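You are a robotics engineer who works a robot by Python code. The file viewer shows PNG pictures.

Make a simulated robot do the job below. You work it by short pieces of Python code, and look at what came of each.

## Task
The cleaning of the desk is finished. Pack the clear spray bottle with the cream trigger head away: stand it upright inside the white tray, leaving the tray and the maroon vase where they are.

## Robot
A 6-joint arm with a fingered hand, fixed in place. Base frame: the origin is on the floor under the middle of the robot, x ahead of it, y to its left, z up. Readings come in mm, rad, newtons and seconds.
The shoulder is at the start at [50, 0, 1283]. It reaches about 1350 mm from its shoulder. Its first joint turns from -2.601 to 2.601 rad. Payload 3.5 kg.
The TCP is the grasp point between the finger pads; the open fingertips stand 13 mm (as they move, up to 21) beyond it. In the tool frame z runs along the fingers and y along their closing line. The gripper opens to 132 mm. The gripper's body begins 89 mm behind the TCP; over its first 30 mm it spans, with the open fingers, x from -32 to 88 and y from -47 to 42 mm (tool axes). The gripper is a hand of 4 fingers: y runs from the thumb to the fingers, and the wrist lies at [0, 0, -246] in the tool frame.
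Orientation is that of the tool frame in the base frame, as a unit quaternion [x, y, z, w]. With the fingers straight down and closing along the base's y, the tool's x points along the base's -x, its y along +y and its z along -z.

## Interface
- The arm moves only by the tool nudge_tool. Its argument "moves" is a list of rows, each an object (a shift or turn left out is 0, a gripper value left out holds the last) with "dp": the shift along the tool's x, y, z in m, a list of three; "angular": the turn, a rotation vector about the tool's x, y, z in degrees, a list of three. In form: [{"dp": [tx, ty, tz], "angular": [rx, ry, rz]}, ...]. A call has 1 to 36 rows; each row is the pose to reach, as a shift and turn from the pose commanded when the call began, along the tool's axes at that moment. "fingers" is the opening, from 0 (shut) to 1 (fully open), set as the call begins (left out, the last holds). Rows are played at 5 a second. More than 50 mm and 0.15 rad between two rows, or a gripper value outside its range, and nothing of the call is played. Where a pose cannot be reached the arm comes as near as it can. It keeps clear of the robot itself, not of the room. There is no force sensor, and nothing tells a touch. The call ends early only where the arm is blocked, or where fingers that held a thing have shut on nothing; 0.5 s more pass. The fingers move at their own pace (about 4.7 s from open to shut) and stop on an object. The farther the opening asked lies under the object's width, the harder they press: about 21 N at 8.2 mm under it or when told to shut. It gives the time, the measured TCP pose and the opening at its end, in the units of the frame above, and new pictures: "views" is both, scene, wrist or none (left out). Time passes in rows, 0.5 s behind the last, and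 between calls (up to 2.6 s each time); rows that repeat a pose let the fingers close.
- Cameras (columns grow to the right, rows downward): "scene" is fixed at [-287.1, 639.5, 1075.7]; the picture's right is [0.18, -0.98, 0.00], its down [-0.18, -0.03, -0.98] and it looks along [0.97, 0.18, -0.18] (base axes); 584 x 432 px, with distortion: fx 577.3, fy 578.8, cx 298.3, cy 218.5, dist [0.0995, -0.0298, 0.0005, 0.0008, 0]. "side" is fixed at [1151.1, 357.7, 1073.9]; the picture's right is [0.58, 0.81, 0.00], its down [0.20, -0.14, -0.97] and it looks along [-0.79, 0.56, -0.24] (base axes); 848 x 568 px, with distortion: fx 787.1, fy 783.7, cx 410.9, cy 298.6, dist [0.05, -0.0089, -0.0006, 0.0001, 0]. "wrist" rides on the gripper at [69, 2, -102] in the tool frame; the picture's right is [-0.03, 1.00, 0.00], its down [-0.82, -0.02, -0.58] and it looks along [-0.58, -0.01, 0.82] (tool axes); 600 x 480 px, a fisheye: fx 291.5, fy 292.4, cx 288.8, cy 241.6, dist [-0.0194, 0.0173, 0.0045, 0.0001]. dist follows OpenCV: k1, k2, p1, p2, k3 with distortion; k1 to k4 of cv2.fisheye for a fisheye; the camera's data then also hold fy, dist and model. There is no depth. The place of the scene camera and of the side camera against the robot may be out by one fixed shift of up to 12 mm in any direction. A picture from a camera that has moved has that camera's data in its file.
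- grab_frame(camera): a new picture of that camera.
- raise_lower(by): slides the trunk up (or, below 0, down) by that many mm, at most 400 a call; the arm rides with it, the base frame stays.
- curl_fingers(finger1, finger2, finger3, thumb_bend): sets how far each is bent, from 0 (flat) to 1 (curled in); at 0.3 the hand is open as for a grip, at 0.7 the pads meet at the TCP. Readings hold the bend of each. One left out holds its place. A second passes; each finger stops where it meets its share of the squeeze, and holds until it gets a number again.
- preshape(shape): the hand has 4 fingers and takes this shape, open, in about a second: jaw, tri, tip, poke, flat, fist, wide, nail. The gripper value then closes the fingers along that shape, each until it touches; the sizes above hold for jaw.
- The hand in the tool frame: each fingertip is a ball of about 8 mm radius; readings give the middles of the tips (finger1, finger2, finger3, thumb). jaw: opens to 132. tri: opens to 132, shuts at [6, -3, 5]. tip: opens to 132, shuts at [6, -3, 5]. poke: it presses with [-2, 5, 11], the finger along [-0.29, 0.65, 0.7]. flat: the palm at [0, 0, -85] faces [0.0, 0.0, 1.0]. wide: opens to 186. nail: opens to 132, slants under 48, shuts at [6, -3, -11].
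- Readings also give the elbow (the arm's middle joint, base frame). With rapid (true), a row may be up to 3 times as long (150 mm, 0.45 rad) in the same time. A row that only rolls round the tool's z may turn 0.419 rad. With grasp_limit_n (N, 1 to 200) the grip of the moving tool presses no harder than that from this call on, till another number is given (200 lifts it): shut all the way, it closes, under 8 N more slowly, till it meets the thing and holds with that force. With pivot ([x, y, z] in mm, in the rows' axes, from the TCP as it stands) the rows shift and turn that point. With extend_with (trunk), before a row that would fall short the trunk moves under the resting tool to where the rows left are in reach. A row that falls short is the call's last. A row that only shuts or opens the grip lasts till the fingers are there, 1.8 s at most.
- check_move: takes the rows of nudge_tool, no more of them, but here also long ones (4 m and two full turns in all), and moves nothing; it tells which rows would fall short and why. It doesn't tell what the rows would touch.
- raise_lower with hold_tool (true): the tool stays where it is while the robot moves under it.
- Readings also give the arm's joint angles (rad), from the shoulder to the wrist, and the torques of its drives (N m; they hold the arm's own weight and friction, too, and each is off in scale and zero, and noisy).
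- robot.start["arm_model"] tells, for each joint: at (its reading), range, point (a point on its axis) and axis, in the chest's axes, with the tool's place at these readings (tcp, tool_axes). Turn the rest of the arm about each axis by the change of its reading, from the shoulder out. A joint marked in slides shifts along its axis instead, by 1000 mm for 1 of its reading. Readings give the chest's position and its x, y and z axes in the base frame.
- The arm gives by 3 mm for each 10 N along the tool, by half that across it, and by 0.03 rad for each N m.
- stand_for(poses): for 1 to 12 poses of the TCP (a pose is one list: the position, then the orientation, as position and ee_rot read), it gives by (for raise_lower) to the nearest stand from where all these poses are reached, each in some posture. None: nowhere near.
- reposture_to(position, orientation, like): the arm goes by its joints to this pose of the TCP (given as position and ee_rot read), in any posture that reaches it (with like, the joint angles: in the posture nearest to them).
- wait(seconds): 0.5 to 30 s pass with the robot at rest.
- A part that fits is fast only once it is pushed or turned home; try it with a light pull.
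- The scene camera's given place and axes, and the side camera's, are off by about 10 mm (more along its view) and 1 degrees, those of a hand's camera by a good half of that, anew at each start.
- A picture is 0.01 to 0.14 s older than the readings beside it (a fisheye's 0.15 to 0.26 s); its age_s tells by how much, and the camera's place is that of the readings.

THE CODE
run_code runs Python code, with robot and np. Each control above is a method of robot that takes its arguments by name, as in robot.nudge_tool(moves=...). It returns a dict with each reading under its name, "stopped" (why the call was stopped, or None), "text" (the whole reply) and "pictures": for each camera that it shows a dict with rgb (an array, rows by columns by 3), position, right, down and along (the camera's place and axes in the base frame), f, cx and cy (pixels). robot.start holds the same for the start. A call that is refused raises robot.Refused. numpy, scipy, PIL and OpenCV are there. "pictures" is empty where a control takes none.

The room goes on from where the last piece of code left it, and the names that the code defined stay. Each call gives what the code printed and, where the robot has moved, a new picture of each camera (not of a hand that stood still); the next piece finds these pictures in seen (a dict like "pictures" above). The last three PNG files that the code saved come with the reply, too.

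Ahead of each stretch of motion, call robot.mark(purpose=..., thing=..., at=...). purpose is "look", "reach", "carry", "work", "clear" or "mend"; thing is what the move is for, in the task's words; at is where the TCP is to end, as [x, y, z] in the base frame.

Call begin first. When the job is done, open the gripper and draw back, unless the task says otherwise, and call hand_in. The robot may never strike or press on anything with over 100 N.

Request:
begin()

```text
The code runs in /workdir/runs/start0.
t: 0.0
position: [400.2, 666.3, 1036.5]
ee_rot: [-0.001, 1.0, 0.0, 0.0]
grip_width: 131.9
shape: jaw
bend: [0.3, 0.3, 0.3, 0.3]
fingertips: [[17.6, 73.9, 4.8], [-18.1, 73.5, 5.0], [-18.0, -74.2, 4.7], [17.9, -74.4, 4.6]]
joint angles: [-1.086, 0.0, 0.134, 0.14, 0.0, -1.571, -0.485]
joint torques: [0.03, 0.03, 0.23, 0.32, 0.03, -0.04, 0.0]
elbow: [356.2, 581.0, 1284.0]
trunk travel left (down, up): [-948.0, 22.0]
chest position: [-0.3, -0.2, 1281.8]
chest axes: [[1.0, 0.0, 0.0], [0.0, 1.0, 0.0], [0.0, 0.0, 1.0]]
at 0 s; pictures: scene, wrist, side
```

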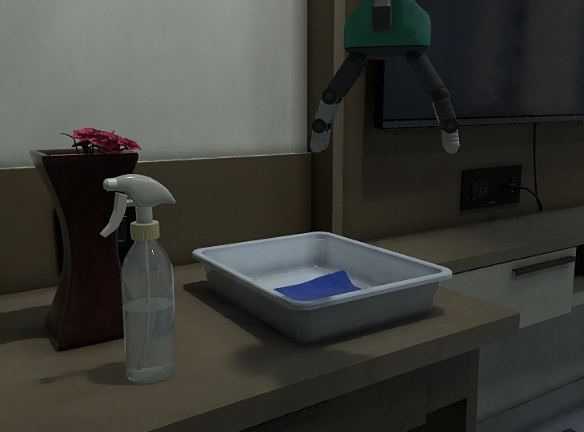

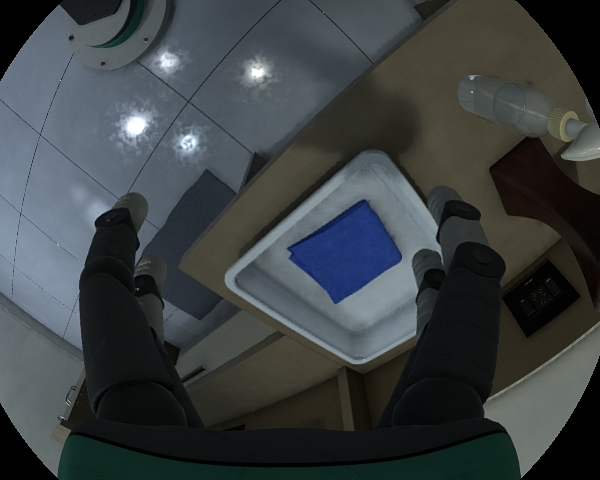

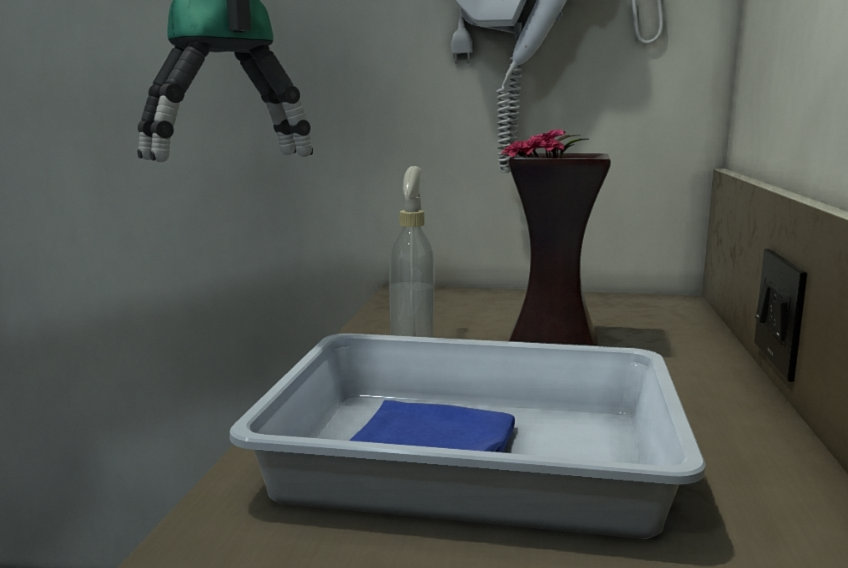

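```python
s=robot.start
print(s.keys())
for k,v in s.items():
    if k not in('pictures','text'): print(k,v)
for c,p in s['pictures'].items():
    print(c,{k:v for k,v in p.items() if k!='rgb'})
from PIL import Image
for c,p in s['pictures'].items():
    im=np.clip((p['rgb']/255.)**0.7*255*1.1,0,255).astype(np.uint8)
    I=Image.fromarray(im); I.resize((I.width*2,I.height*2),Image.LANCZOS).save(f'{c}0.png')
```

```text
dict_keys(['stopped', 'text', 't', 'position', 'ee_rot', 'grip_width', 'shape', 'bend', 'fingertips', 'joint angles', 'joint torques', 'elbow', 'trunk travel left (down, up)', 'chest position', 'chest axes', 'pictures', 'arm_model'])
stopped None
t 0.0
position [400.2, 666.3, 1036.5]
ee_rot [-0.001, 1.0, 0.0, 0.0]
grip_width 131.9
shape jaw
bend [0.3, 0.3, 0.3, 0.3]
fingertips [[17.6, 73.9, 4.8], [-18.1, 73.5, 5.0], [-18.0, -74.2, 4.7], [17.9, -74.4, 4.6]]
joint angles [-1.086, 0.0, 0.134, 0.14, 0.0, -1.571, -0.485]
joint torques [0.03, 0.03, 0.23, 0.32, 0.03, -0.04, 0.0]
elbow [356.2, 581.0, 1284.0]
trunk travel left (down, up) [-948.0, 22.0]
chest position [-0.3, -0.2, 1281.8]
chest axes [[1.0, 0.0, 0.0], [0.0, 1.0, 0.0], [0.0, 0.0, 1.0]]
arm_model {'at': [-1.08629, 0.00017, 0.13439, 0.13945, 0.0, -1.5708, -0.48468], 'range': [[-2.56563, 2.56563], [0.0, 0.0], [0.0, 0.31416], [0.0, 0.31416], [-2.86234, 2.86234], [-2.00713, 2.00713], [-3.00197, 3.00197]], 'point': [[50.0, 0.0, -110.0], [50.0, 0.0, 0.0], [280.3, 437.4, 0.0], [354.5, 578.5, 0.0], [354.5, 578.5, 0.0], [401.1, 667.0, 0.0], [401.1, 667.0, -65.0]], 'axis': [[0.0, 0.0, -1.0], [0.0, 0.0, 0.0], [0.4658, 0.8849, 0.0], [0.4658, 0.8849, 0.0], [0.4658, 0.8849, 0.0], [0.8849, -0.4658, 0.0], [0.0, 0.0, -1.0]], 'slides': [False, False, True, True, False, False, False], 'tcp': [401.1, 667.0, -246.3], 'tool_axes':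 [[-1.0, -0.0001, 0.0], [0.0, 1.0, 0.0], [0.0, 0.0, -1.0]]}
scene {'position': array([-287.1,  639.5, 1075.7]), 'right': array([ 0.1832, -0.9831,  0.    ]), 'down': array([-0.1761, -0.0328, -0.9838]), 'along': array([ 0.9672,  0.1803, -0.1791]), 'f': 577.3, 'cx': 298.3, 'cy': 218.5, 'fy': 578.8, 'dist': array([ 0.0995, -0.0298,  0.0005,  0.0008,  0.    ]), 'model': 'radial', 'age_s': 0.062}
wrist {'position': array([ 332.7,  669.2, 1139.2]), 'right': array([ 2.540e-02,  9.997e-01, -2.000e-04]), 'down': array([ 0.816 , -0.0206,  0.5777]), 'along': array([ 0.5775, -0.0148, -0.8162]), 'f': 291.5, 'cx': 288.8, 'cy': 241.6, 'fy': 292.4, 'dist': array([-0.0194,  0.0173,  0.0045,  0.0001]), 'model': 'fisheye', 'age_s': 0.159}
side {'position': array([1151.1,  357.7, 1073.9]), 'right': array([0.5804, 0.8144, 0.    ]), 'down': array([ 0.198 , -0.1411, -0.97  ]), 'along': array([-0.7899,  0.563 , -0.2431]), 'f': 787.1, 'cx': 410.9, 'cy': 298.6, 'fy': 783.7, 'dist': array([ 0.05  , -0.0089, -0.0006,  0.0001,  0.    ]), 'model': 'radial', 'age_s': 0.054}
at 0 s; pictures: scene0.png, wrist0.png, side0.png
```

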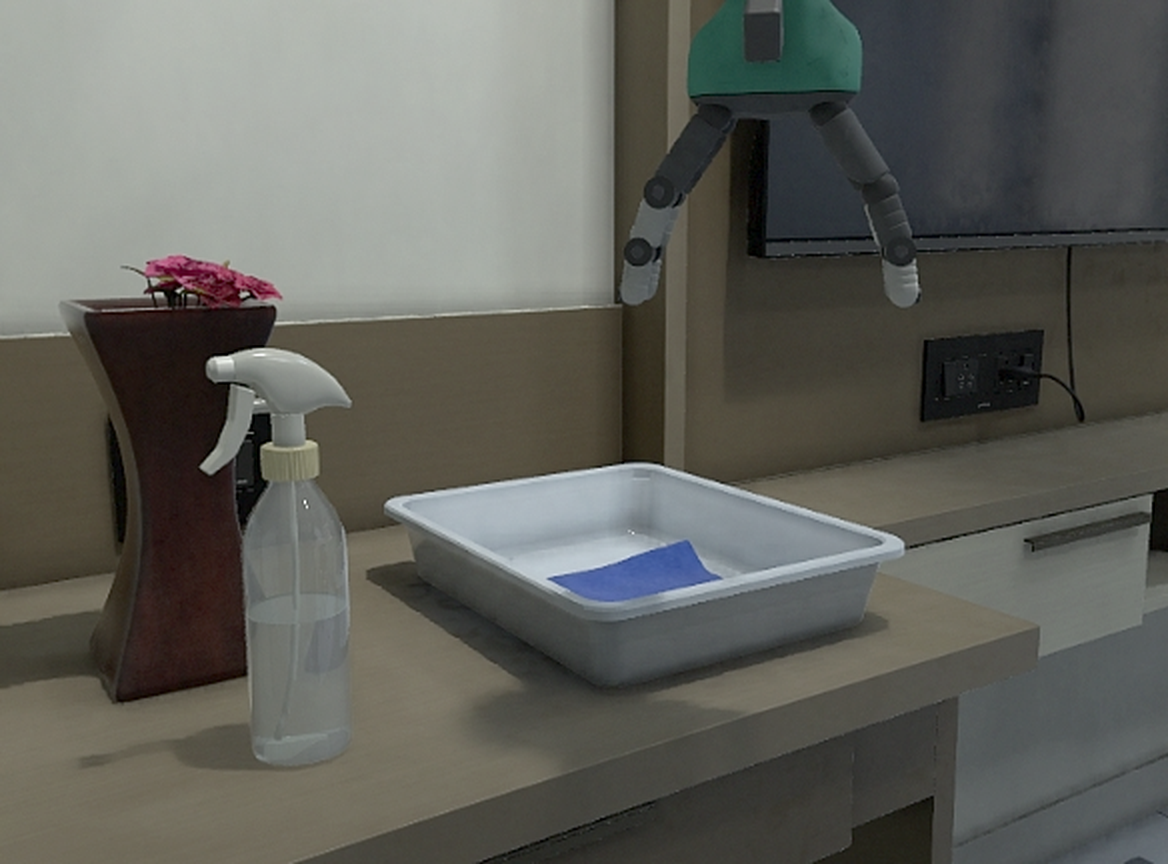

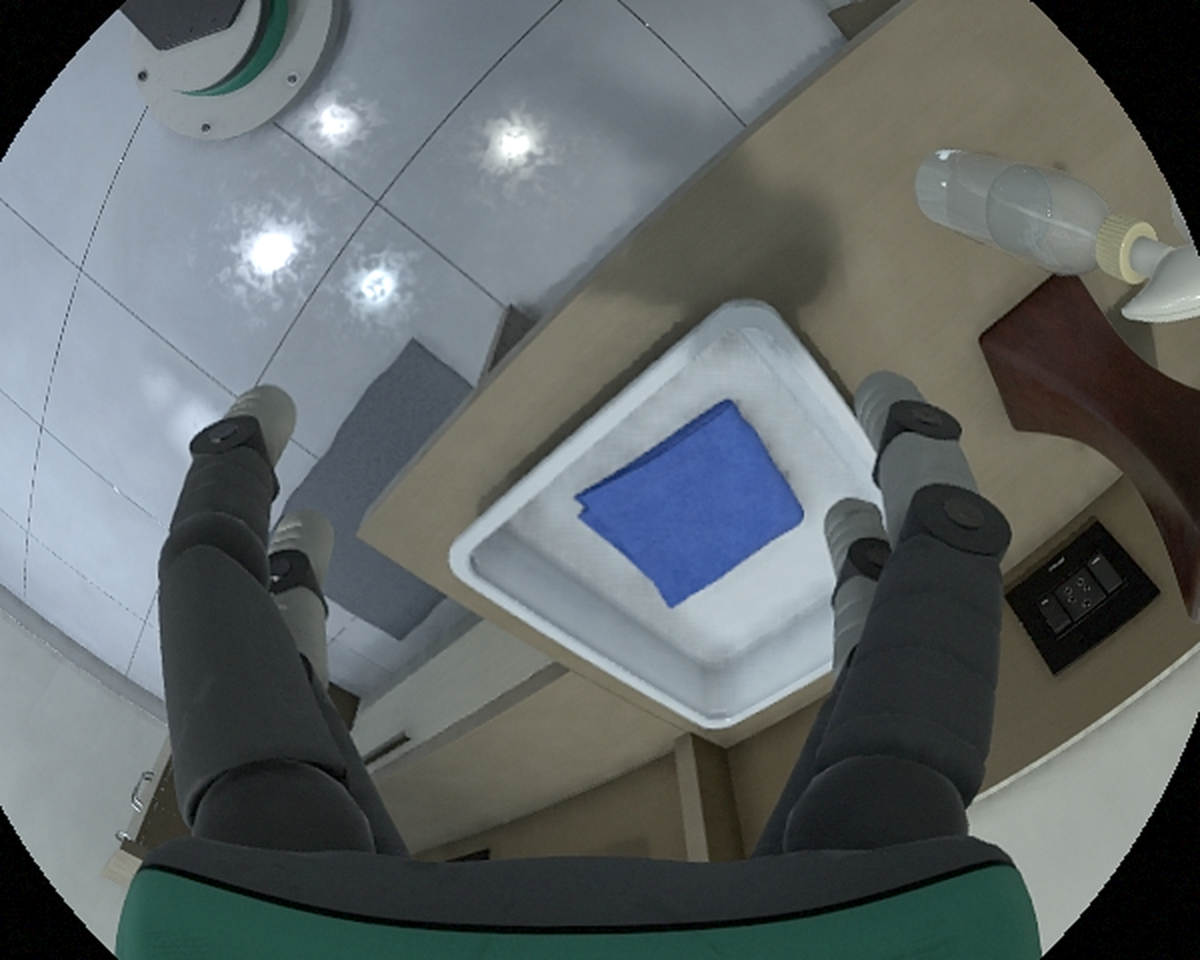

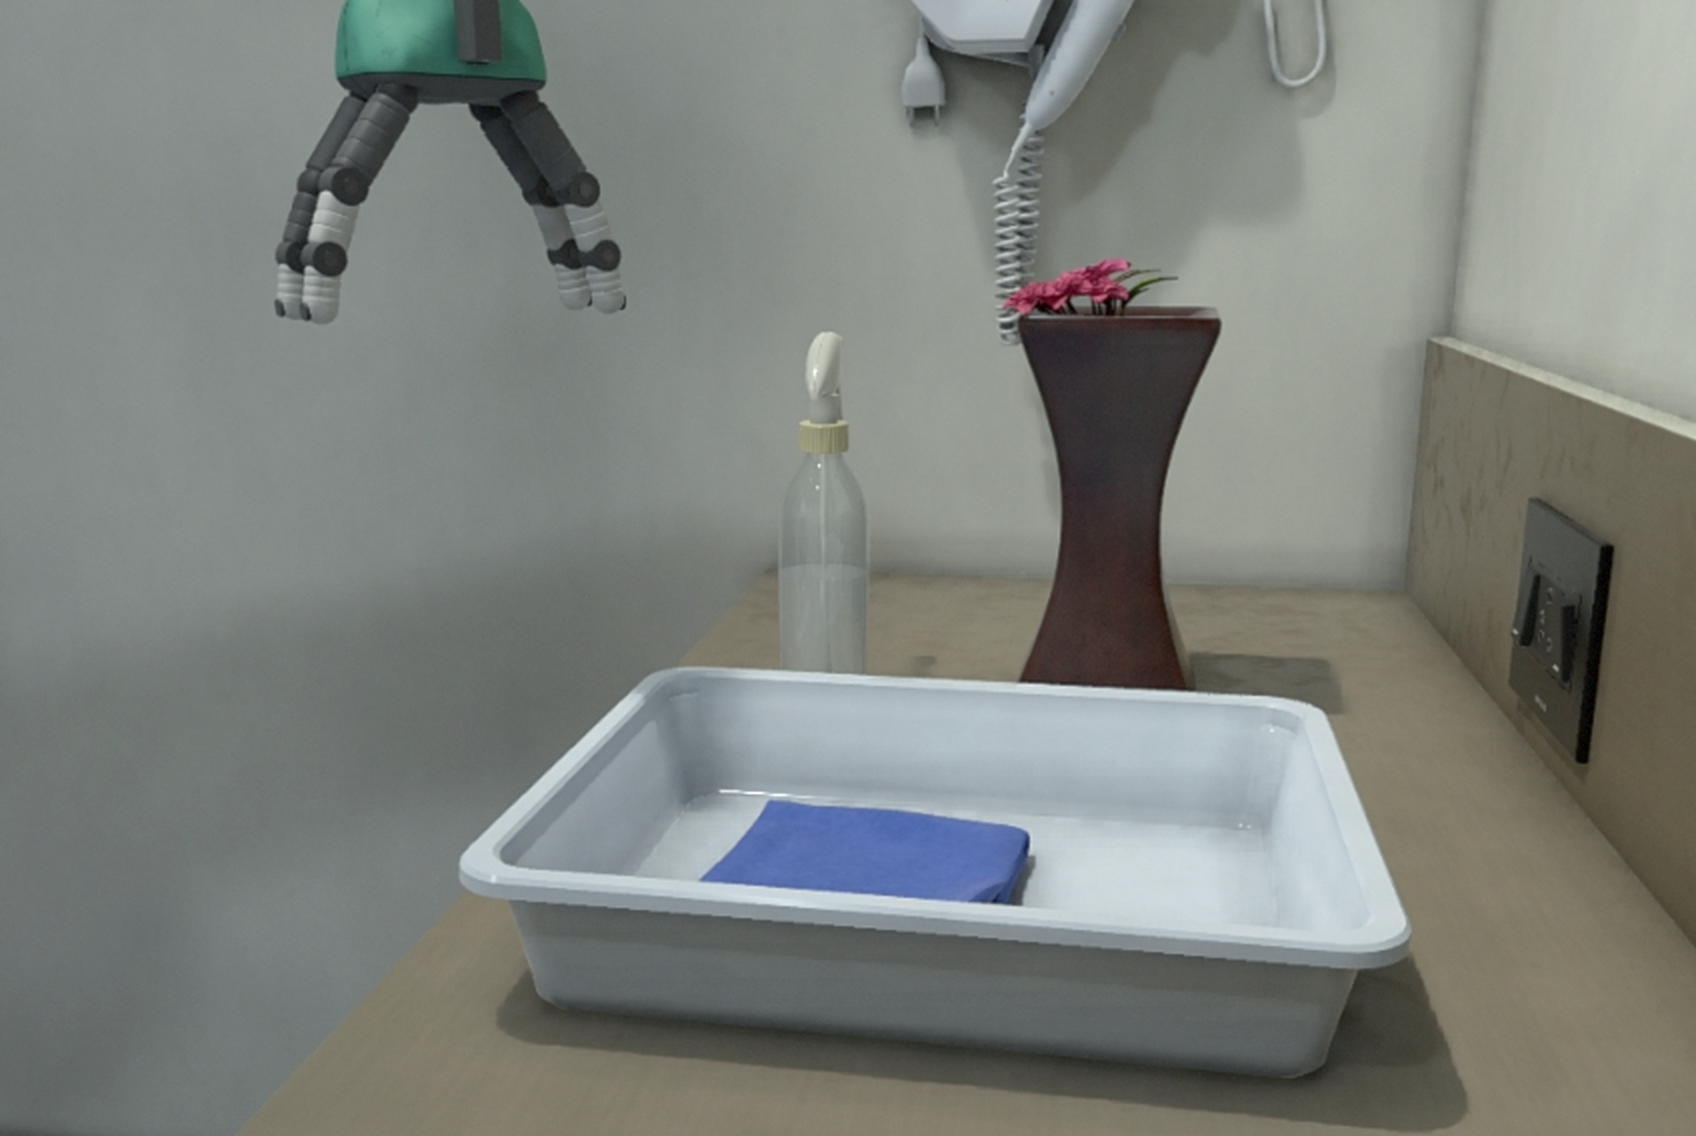

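```python
import cv2
from scipy.spatial.transform import Rotation as Rot
from scipy.optimize import least_squares
P0=s['pictures']
def Kof(p): return np.array([[p['f'],0,p['cx']],[0,p['fy'],p['cy']],[0,0,1.]])
def Rof(p):
    R=np.array([p['right'],p['down'],p['along']]).T
    u,_,vt=np.linalg.svd(R); return u@vt
def ray(p,uv):
    a=np.array(uv,float).reshape(1,1,2)
    if p['model']=='fisheye': n=cv2.fisheye.undistortPoints(a,Kof(p),np.array(p['dist'],float).reshape(4,1)).ravel()
    else: n=cv2.undistortPoints(a,Kof(p),np.array(p['dist'],float)).ravel()
    d=Rof(p)@np.array([n[0],n[1],1]); return np.array(p['position'],float),d/np.linalg.norm(d)
def proj(p,X):
    X=np.atleast_2d(np.array(X,float)); c=(X-p['position'])@Rof(p)
    if p['model']=='fisheye':
        r=np.hypot(c[:,0],c[:,1]); th=np.arctan2(r,c[:,2]); k=p['dist']
        td=th*(1+k[0]*th**2+k[1]*th**4+k[2]*th**6+k[3]*th**8)
        return np.c_[p['f']*td*c[:,0]/r+p['cx'],p['fy']*td*c[:,1]/r+p['cy']]
    return cv2.projectPoints(c.reshape(-1,1,3),np.zeros(3),np.zeros(3),Kof(p),np.array(p['dist'],float))[0].reshape(-1,2)
def tri(obs):
    A=np.zeros((3,3));b=np.zeros(3)
    rs=[ray(p,uv) for p,uv in obs]
    for o,d in rs:
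        M=np.eye(3)-np.outer(d,d);A+=M;b+=M@o
    X=np.linalg.solve(A,b)
    return X.round(1),[round(float(np.linalg.norm(np.cross(X-o,d))),1) for o,d in rs]
def onz(p,uv,z):
    o,d=ray(p,uv); return (o+d*(z-o[2])/d[2]).round(1)
def crop(p,box,k,name,g=0.7,marks=None):
    from PIL import ImageDraw
    im=np.clip((p['rgb']/255.)**g*255*1.1,0,255).astype(np.uint8)
    I=Image.fromarray(im).crop(box); I=I.resize((I.width*k,I.height*k),Image.BICUBIC)
    D=ImageDraw.Draw(I)
    st=10 if k>=5 else 20
    for x in range((box[0]//st+1)*st,box[2],st):
        X=(x-box[0]+.5)*k; D.line([X,0,X,8],fill='yellow'); D.text((X-8,9),str(x),fill='yellow')
    for y in range((box[1]//st+1)*st,box[3],st):
        Y=(y-box[1]+.5)*k; D.line([0,Y,8,Y],fill='yellow'); D.text((10,Y-5),str(y),fill='yellow')
    if marks is not None:
        for u,v in marks:
            X=(u-box[0]+.5)*k;Y=(v-box[1]+.5)*k; D.ellipse([X-1.5,Y-1.5,X+1.5,Y+1.5],fill='red')
    I.save(name)
sc,wr,sd=P0['scene'],P0['wrist'],P0['side']
print('collar',tri([(sc,(145,231)),(sd,(411.5,218)),(wr,(562,124))]))
print('collar',tri([(sc,(145,231)),(sd,(411.5,218))]))
print('tail',tri([(sc,(175,202)),(wr,(561,157))]))
print('cloth far corner',tri([(sc,(274,289)),(sd,(384,400.5)),(wr,(365.5,199.5))]))
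print('desk corner',tri([(sc,(519,313)),(wr,(179,267))]))
Rt=Rot.from_quat(s['ee_rot']).as_matrix()
tips=np.array(s['fingertips'])@Rt.T+s['position']
crop(sc,(290,0,480,170),6,'a.png',marks=proj(sc,tips))
crop(sd,(120,0,330,180),6,'b.png',marks=proj(sd,tips))
crop(wr,(80,130,520,380),3,'c.png',marks=proj(wr,tips))
```

```text
collar (array([346.2, 936.3, 932.3]), [8.3, 3.5, 6.3])
collar (array([339.4, 938.8, 934.3]), [4.5, 4.5])
tail (array([375.2, 911.9, 963.2]), [6.9, 6.9])
cloth far corner (array([514. , 791.1, 794.1]), [43.3, 24.2, 21.6])
desk corner (array([652.7, 460.4, 760.2]), [2.7, 2.7])
at 0 s; pictures: a.png, b.png, c.png
```

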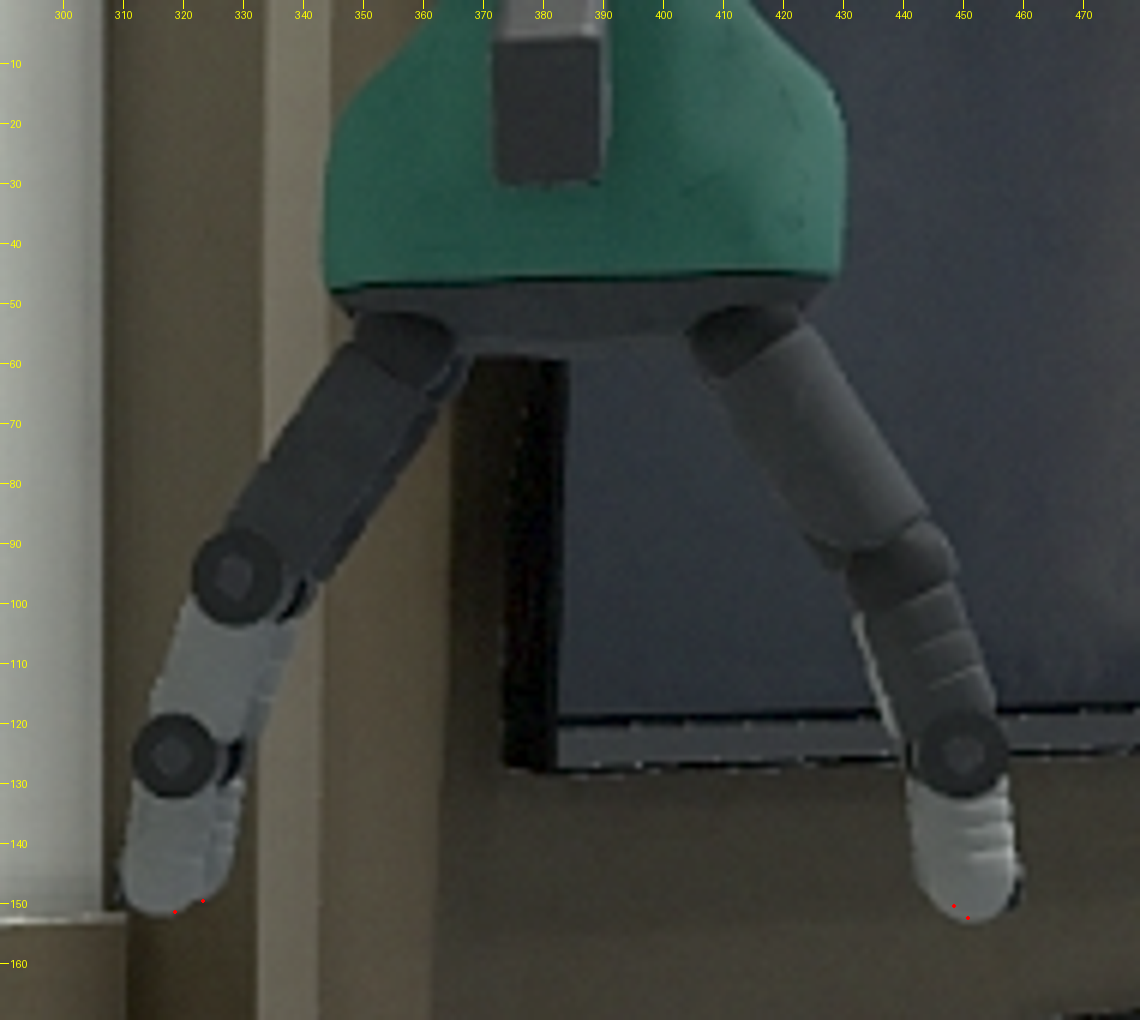

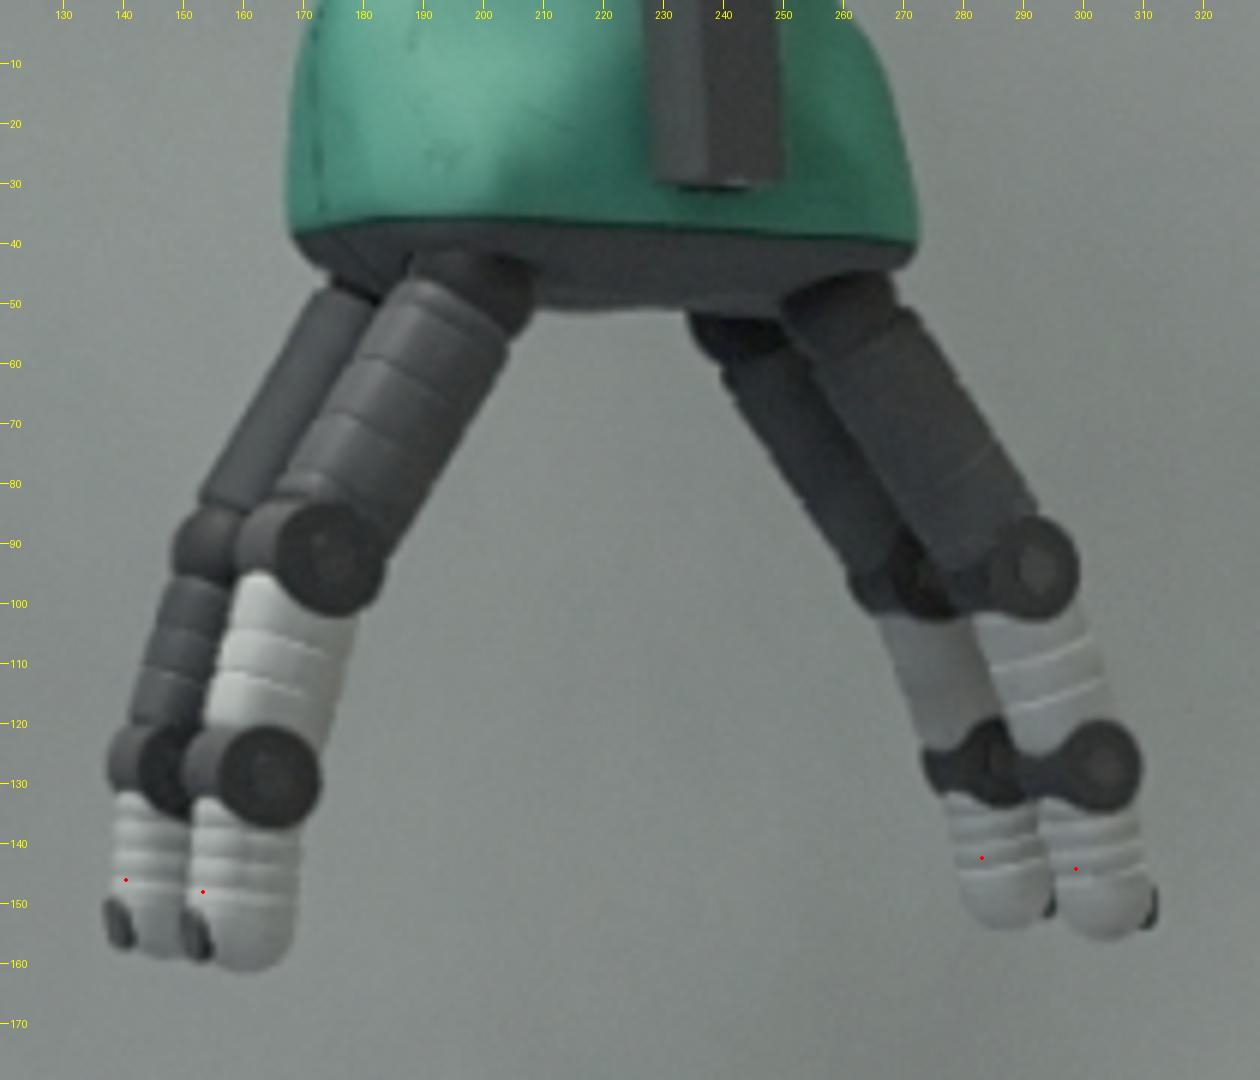

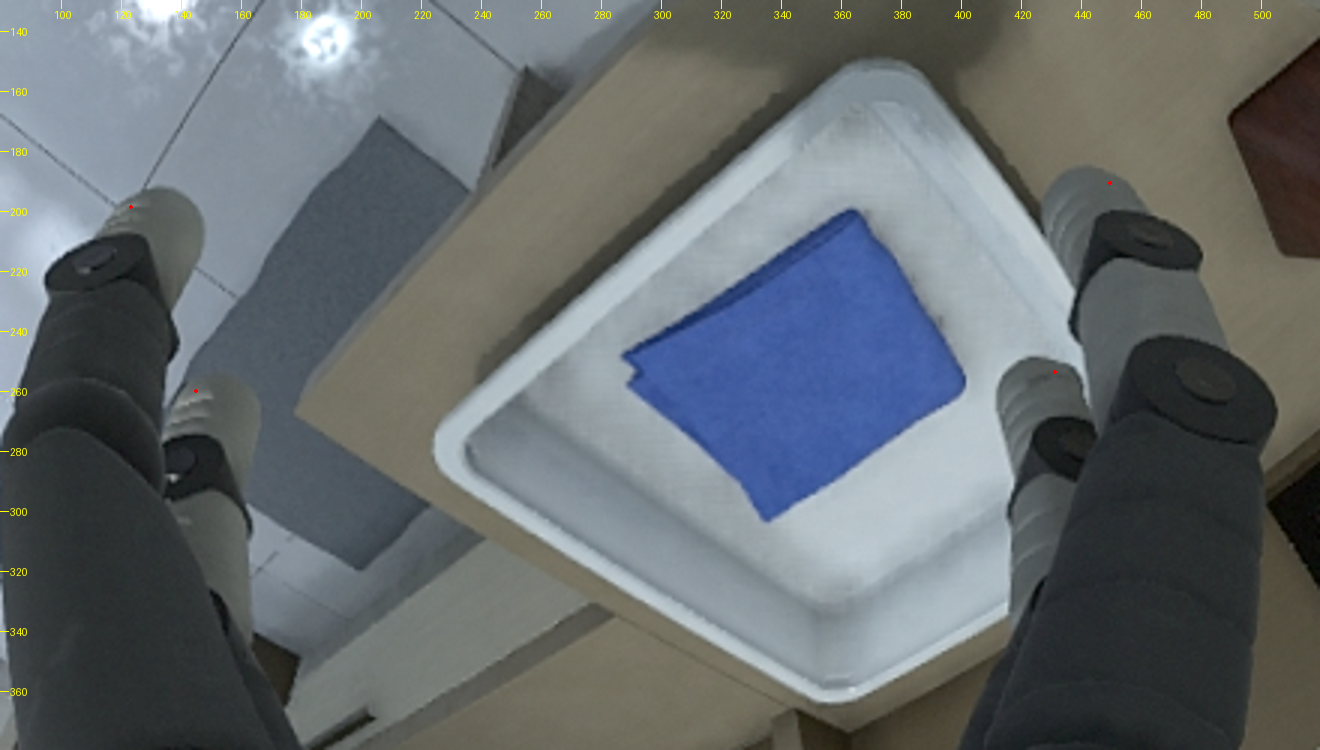

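```python
crop(sc,(20,110,200,400),5,'a.png')
crop(sd,(370,120,630,360),5,'b.png')
crop(wr,(440,50,600,320),5,'c.png')
```

```text
at 0 s; pictures: a.png, b.png, c.png
```

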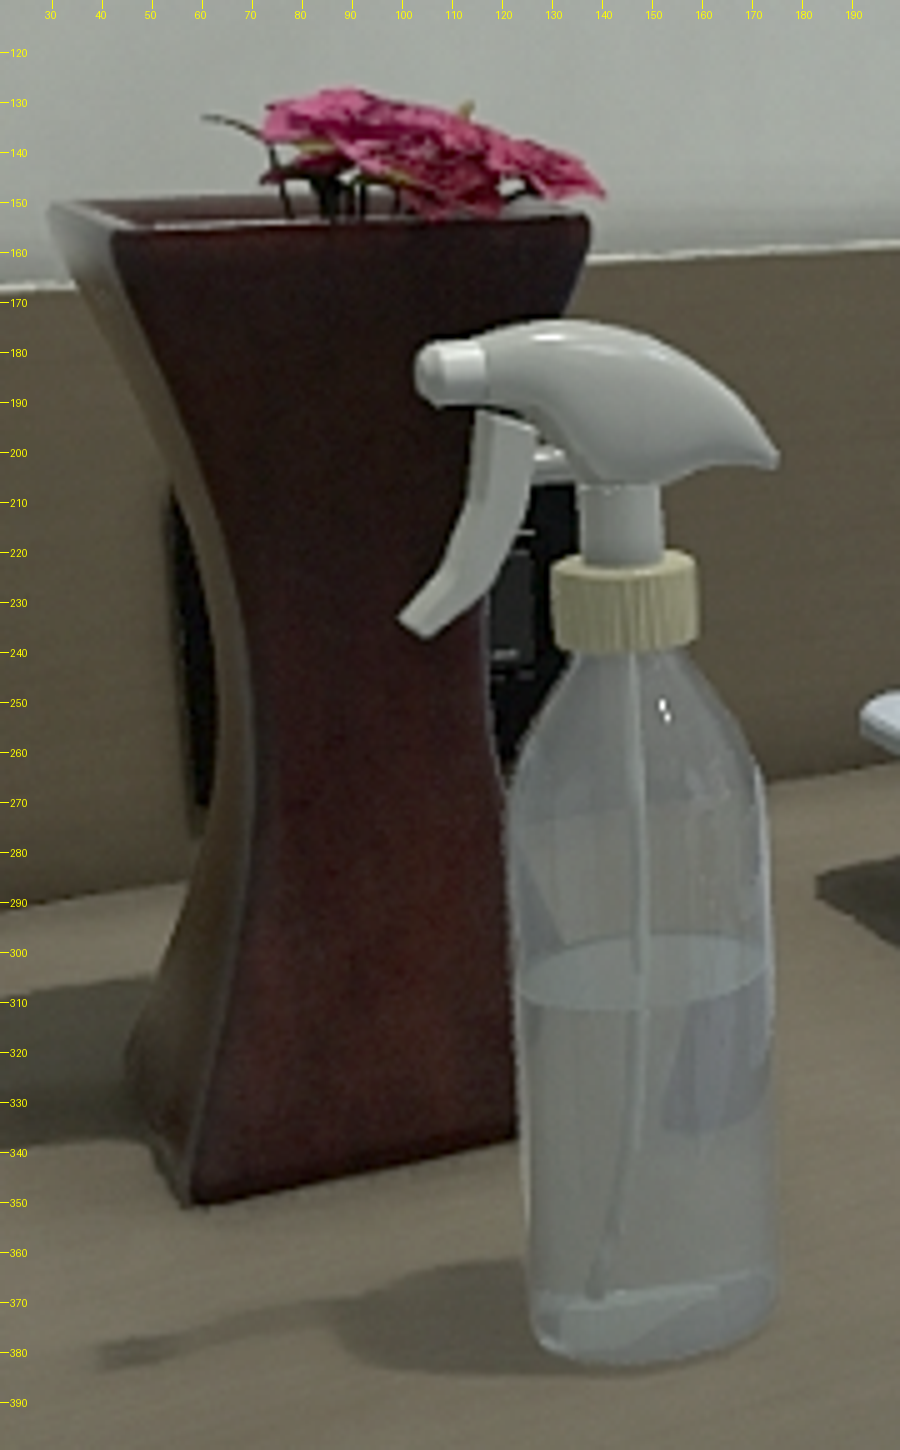

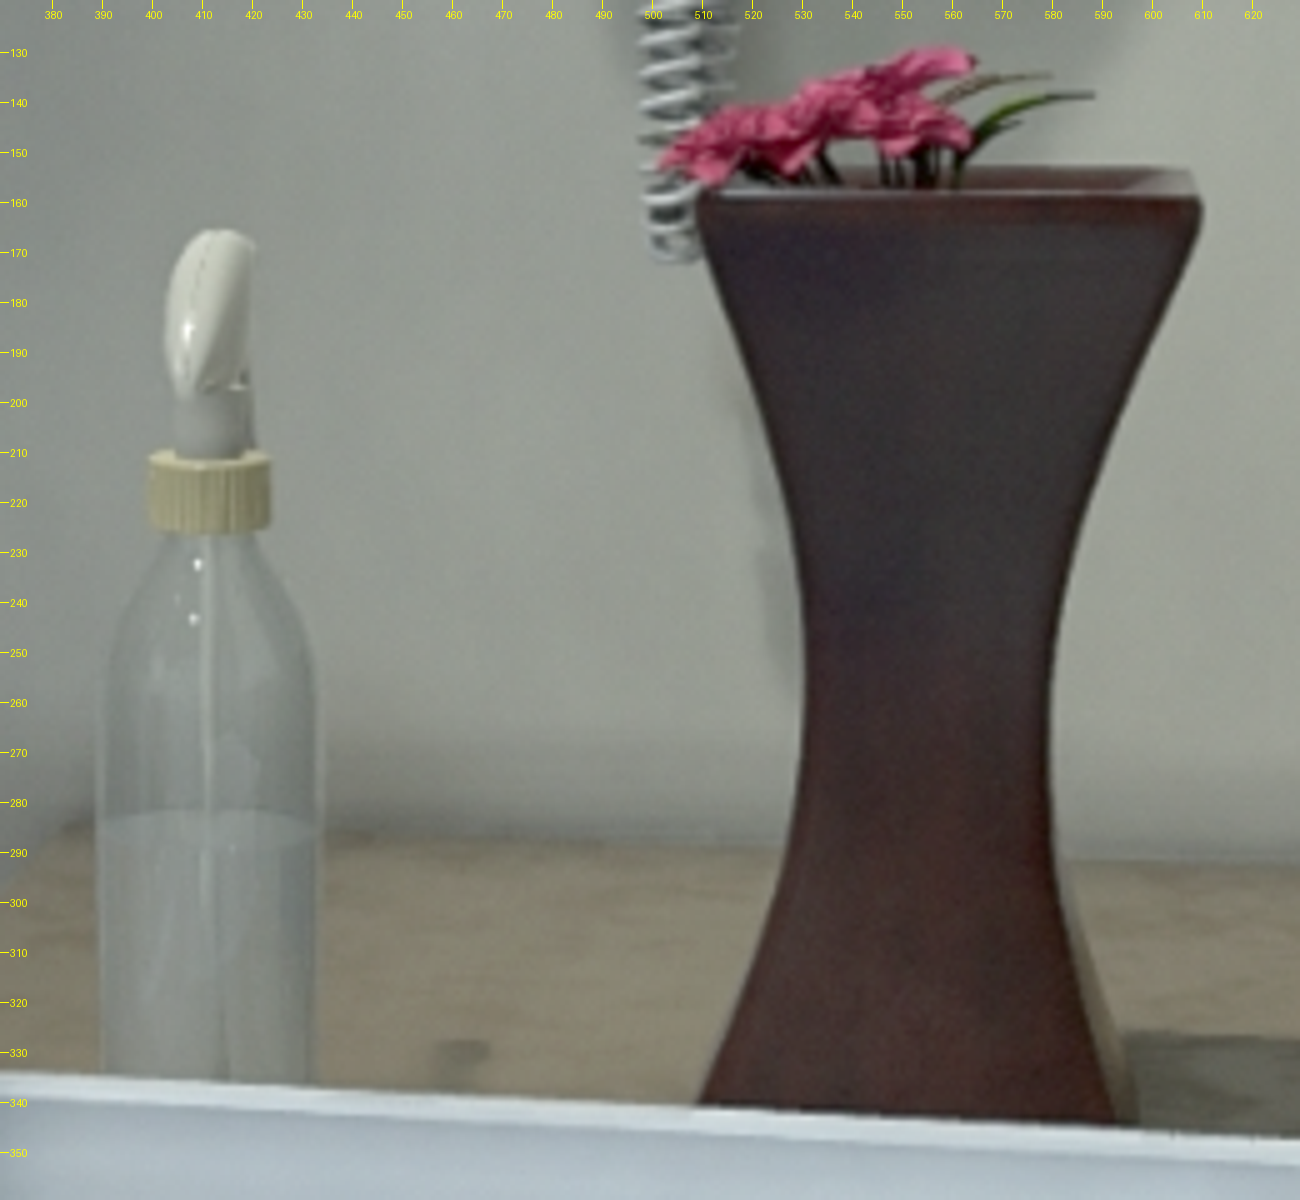

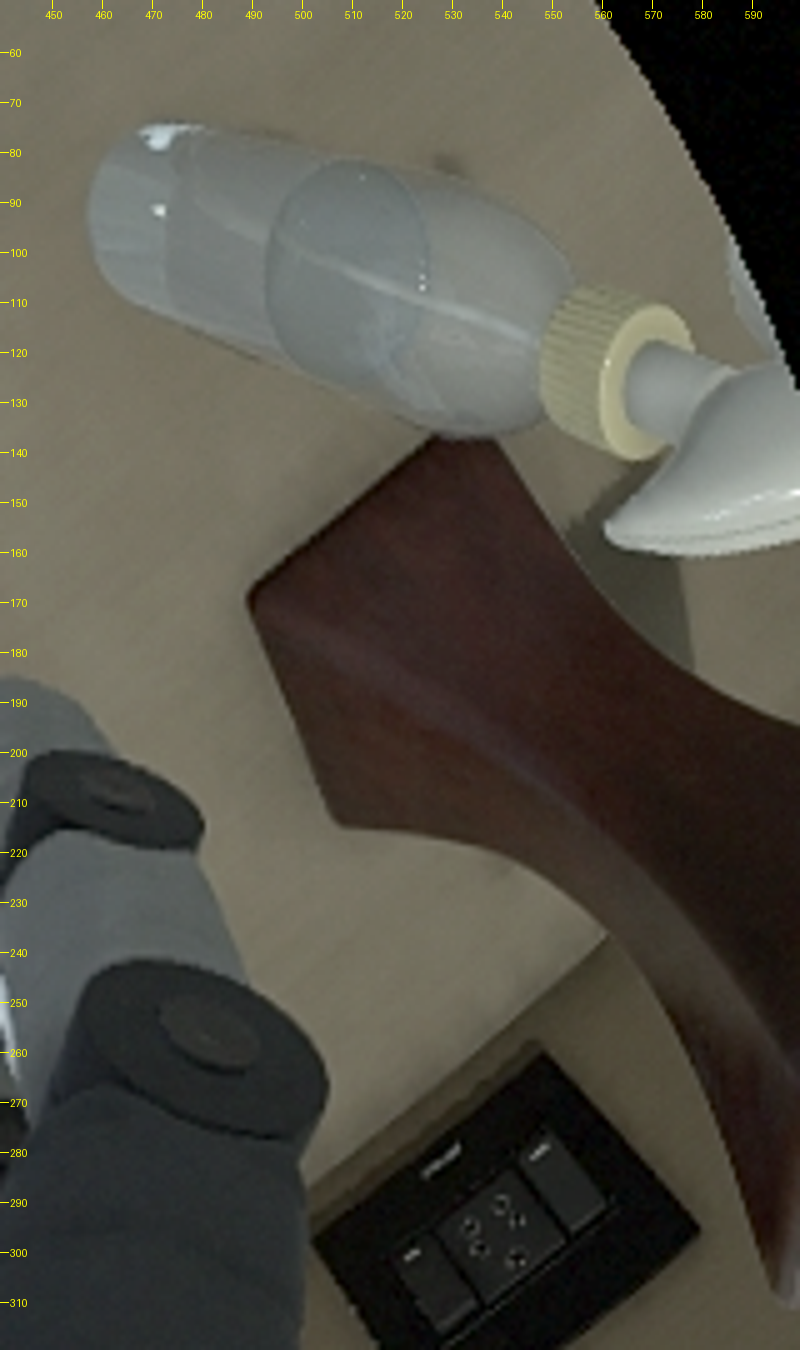

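```python
crop(sc,(180,210,540,360),4,'a.png')
crop(sd,(220,320,720,550),3,'b.png')
crop(wr,(170,135,450,385),5,'c.png',g=1)
```

```text
at 0 s; pictures: a.png, b.png, c.png
```

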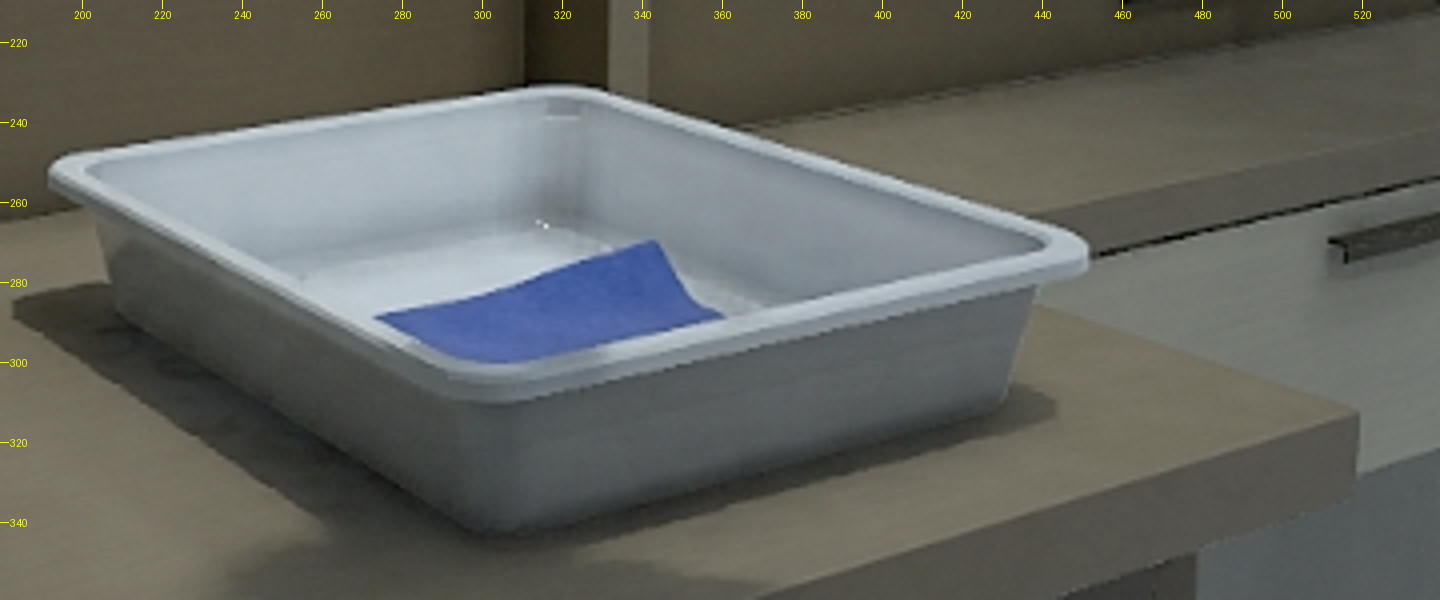

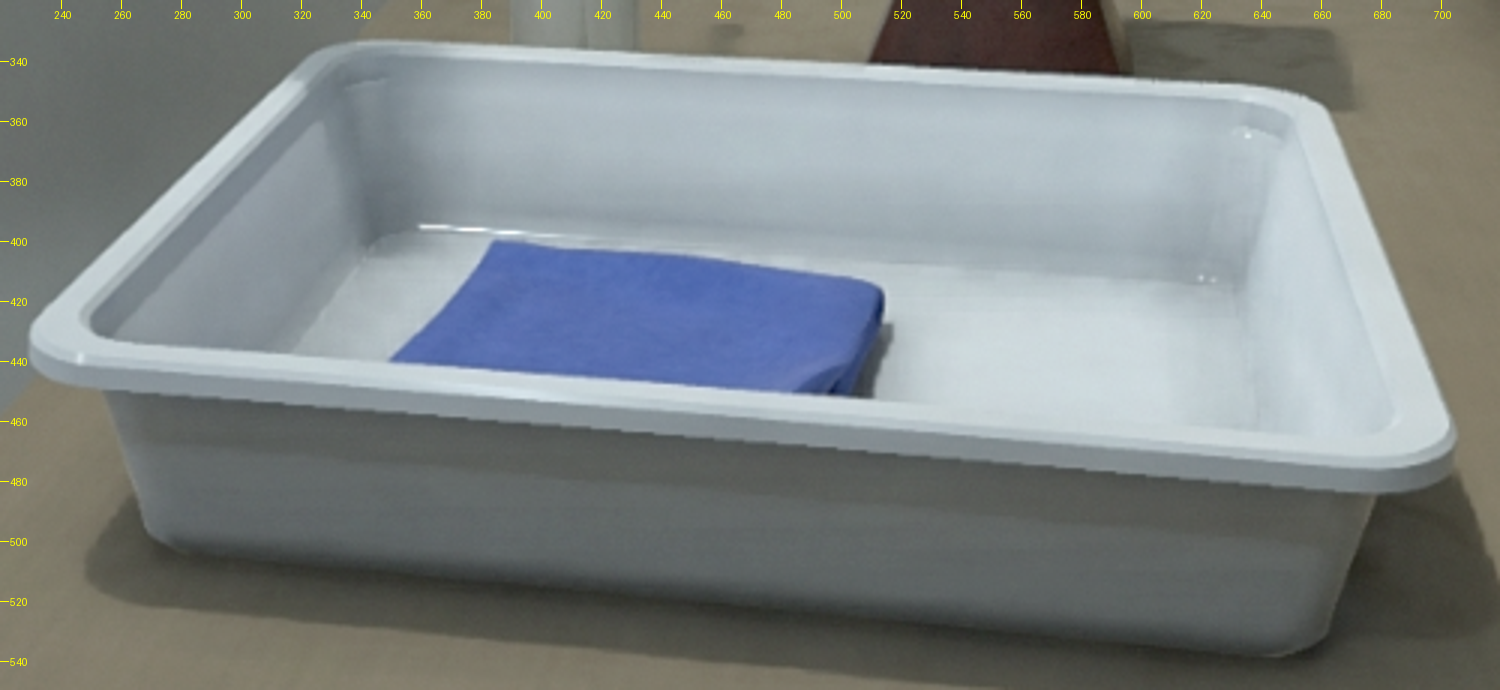

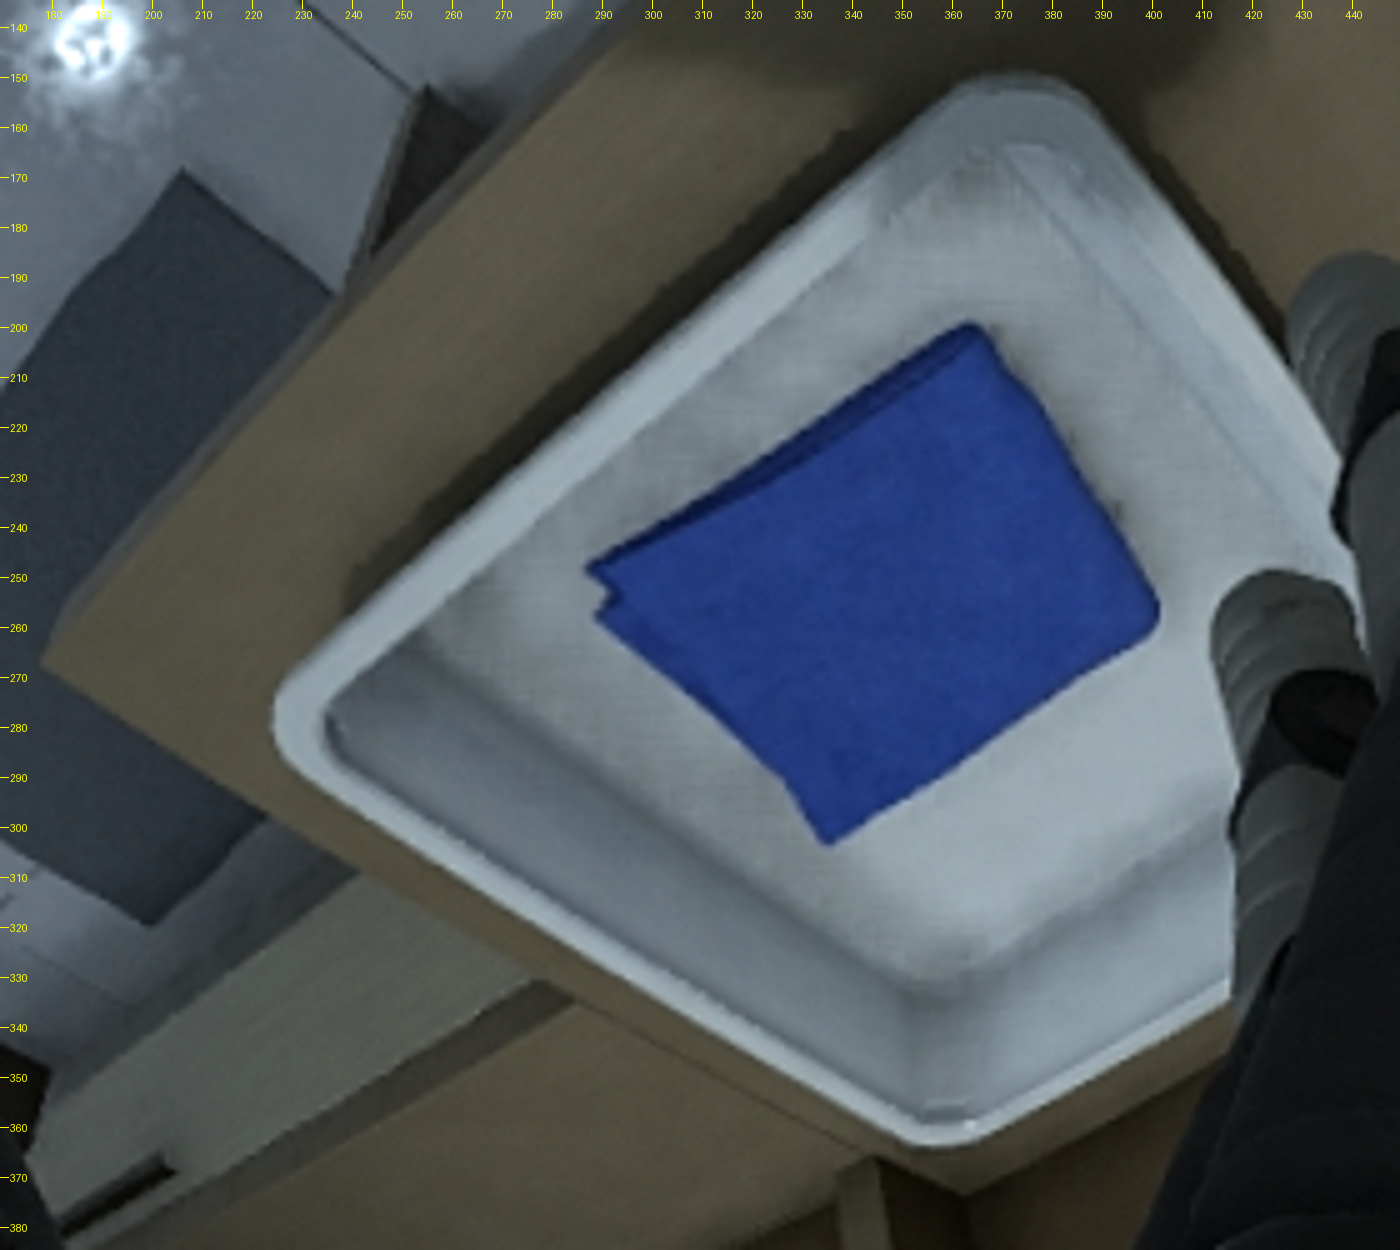

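```python
def adj(p,x):
    q=dict(p); R=Rof(p)@Rot.from_rotvec(x[3:6]).as_matrix()
    q['position']=np.array(p['position'])+Rof(p)@x[:3]; q['right'],q['down'],q['along']=R.T; return q
known=[(0,tips[0],(316.3,145)),(0,tips[1],(321,143.3)),(0,tips[3],(450,146)),
(1,tips[3],(146.5,151)),(1,tips[2],(160,153)),(1,tips[0],(287,146.7)),(1,tips[1],(303.5,148.3)),
(2,tips[3],(133,206)),(2,tips[2],(153,267)),(2,tips[0],(441.5,200)),(2,tips[1],(425,261))]
feat={'collar':{0:(144,222),1:(411.3,210.7),2:(568.5,126)},
'water':{0:(148.2,303.8),1:(411.3,285.3),2:(508.8,103.5)},
'tail':{0:(175,201.7),1:(406,198.5),2:(560.5,155.5)},
'clA':{1:(384,400),2:(364,202)},'clB':{0:(273,288.5),1:(513,416),2:(401,257)},'clC':{0:(343,269.5),2:(335,303.5)},
'desk':{0:(519,312.5),2:(177.7,267)},'vase1':{0:(137,152.5),1:(508.5,158)},'vase2':{1:(610,159),2:(597,310)},
'sock':{1:(765,249),2:(579.5,295.5)}}
cams0=[sc,sd,wr]; names=list(feat)
X0=np.array([tri([(cams0[c],uv) for c,uv in feat[n].items()])[0] for n in names])
def res(x):
    cs=[adj(cams0[i],x[6*i:6*i+6]) for i in range(3)];X=x[18:].reshape(-1,3);r=[]
    for i,(a,b) in enumerate([(10,.012),(10,.012),(5,.007)]): r+=list(x[6*i:6*i+3]/a)+list(x[6*i+3:6*i+6]/b)
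    for c,P,uv in known: r+=list((proj(cs[c],P)[0]-uv)/(1.5 if c==2 else .7))
    for n,P in zip(names,X):
        for c,uv in feat[n].items(): r+=list((proj(cs[c],P)[0]-uv)/(0.7 if n in('collar','water','tail','desk','clC') else 2))
    r+=list((X[0,:2]-X[1,:2])/.5)
    return np.array(r)
o=least_squares(res,np.r_[np.zeros(18),X0.ravel()],loss='soft_l1',x_scale='jac')
np.set_printoptions(suppress=True,precision=3,linewidth=150)
print(o.x[:18].reshape(3,6)); print(o.fun.round(1))
for n,P in zip(names,o.x[18:].reshape(-1,3)): print(n,P.round(1))
CX={'scene':o.x[:6],'side':o.x[6:12],'wrist':o.x[12:18]}
SC,SD,WR=[adj(cams0[i],o.x[6*i:6*i+6]) for i in range(3)]
def top(p,z,name,box=(150,400,1000,1250),k=1.2):
    from PIL import ImageDraw
    xs=np.arange(box[0],box[2],1/k);ys=np.arange(box[3],box[1],-1/k)
    XX,YY=np.meshgrid(xs,ys);uv=proj(p,np.c_[XX.ravel(),YY.ravel(),np.full(XX.size,z)]).astype(np.float32)
    im=cv2.remap(p['rgb'],uv[:,0].reshape(XX.shape),uv[:,1].reshape(XX.shape),cv2.INTER_CUBIC)
    im=np.clip((im/255.)**.8*255*1.1,0,255).astype(np.uint8)
    I=Image.fromarray(im);D=ImageDraw.Draw(I)
    for x in range(box[0],box[2],50):
        D.text(((x-box[0])*k,2),str(x),fill='yellow')
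        for y in range(box[1],box[3],50):
            X=(x-box[0])*k;Y=(box[3]-y)*k;D.line([X-3,Y,X+3,Y],fill='yellow');D.line([X,Y-3,X,Y+3],fill='yellow')
    for y in range(box[1],box[3],50): D.text((4,(box[3]-y)*k),str(y),fill='yellow')
    I.save(name)
top(WR,765,'a.png'); top(SD,765,'b.png'); top(SC,765,'c.png')
```

```text
[[ 6.308  2.035 10.095 -0.006 -0.004 -0.002]
 [-8.311 -4.195 -8.093 -0.002  0.006  0.002]
 [-1.326 -2.717 -8.712  0.007  0.005 -0.   ]]
[ 0.6  0.2  1.  -0.5 -0.3 -0.2 -0.8 -0.4 -0.8 -0.2  0.5  0.2 -0.3 -0.5 -1.7  0.9  0.7 -0.  -0.5 -0.1 -0.2  0.   0.4 -0.   0.3 -0.1 -0.3  0.1  0.3
 -0.3 -0.7  0.1  0.   1.2 -0.  -0.9  0.1  0.5 -0.2 -0.9  0.6  0.1  0.1  0.1  0.3 -0.2 -0.  -0.2  0.1  0.5  0.3 -0.1  0.   0.2  0.1 -0.3 -0.1 -0.
  0.2 -0.1 -0.2 -0.1 -0.9  0.6 -0.2 -0.1 -0.4  1.1 -0.2 -0.  -0.2 -0.   0.1 -0.   0.1 -0.   0.   0.1  0.  -0.1 -0.1  0.2  0.2  0.2  0.  -0.1 -0.1
 -0.1  0.   0.1]
collar [339.6 934.1 942.8]
water [339.5 934.  844.2]
tail [365.9 907.  963.2]
clA [514.5 773.  777.6]
clB [622.9 852.2 777.2]
clC [704.2 742.1 795.4]
desk [645.9 459.9 758.7]
vase1 [ 452.4  994.3 1013.4]
vase2 [ 538.4 1072.3 1012.8]
sock [ 638.3 1242.4  904. ]
at 0 s; pictures: a.png, b.png, c.png
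```

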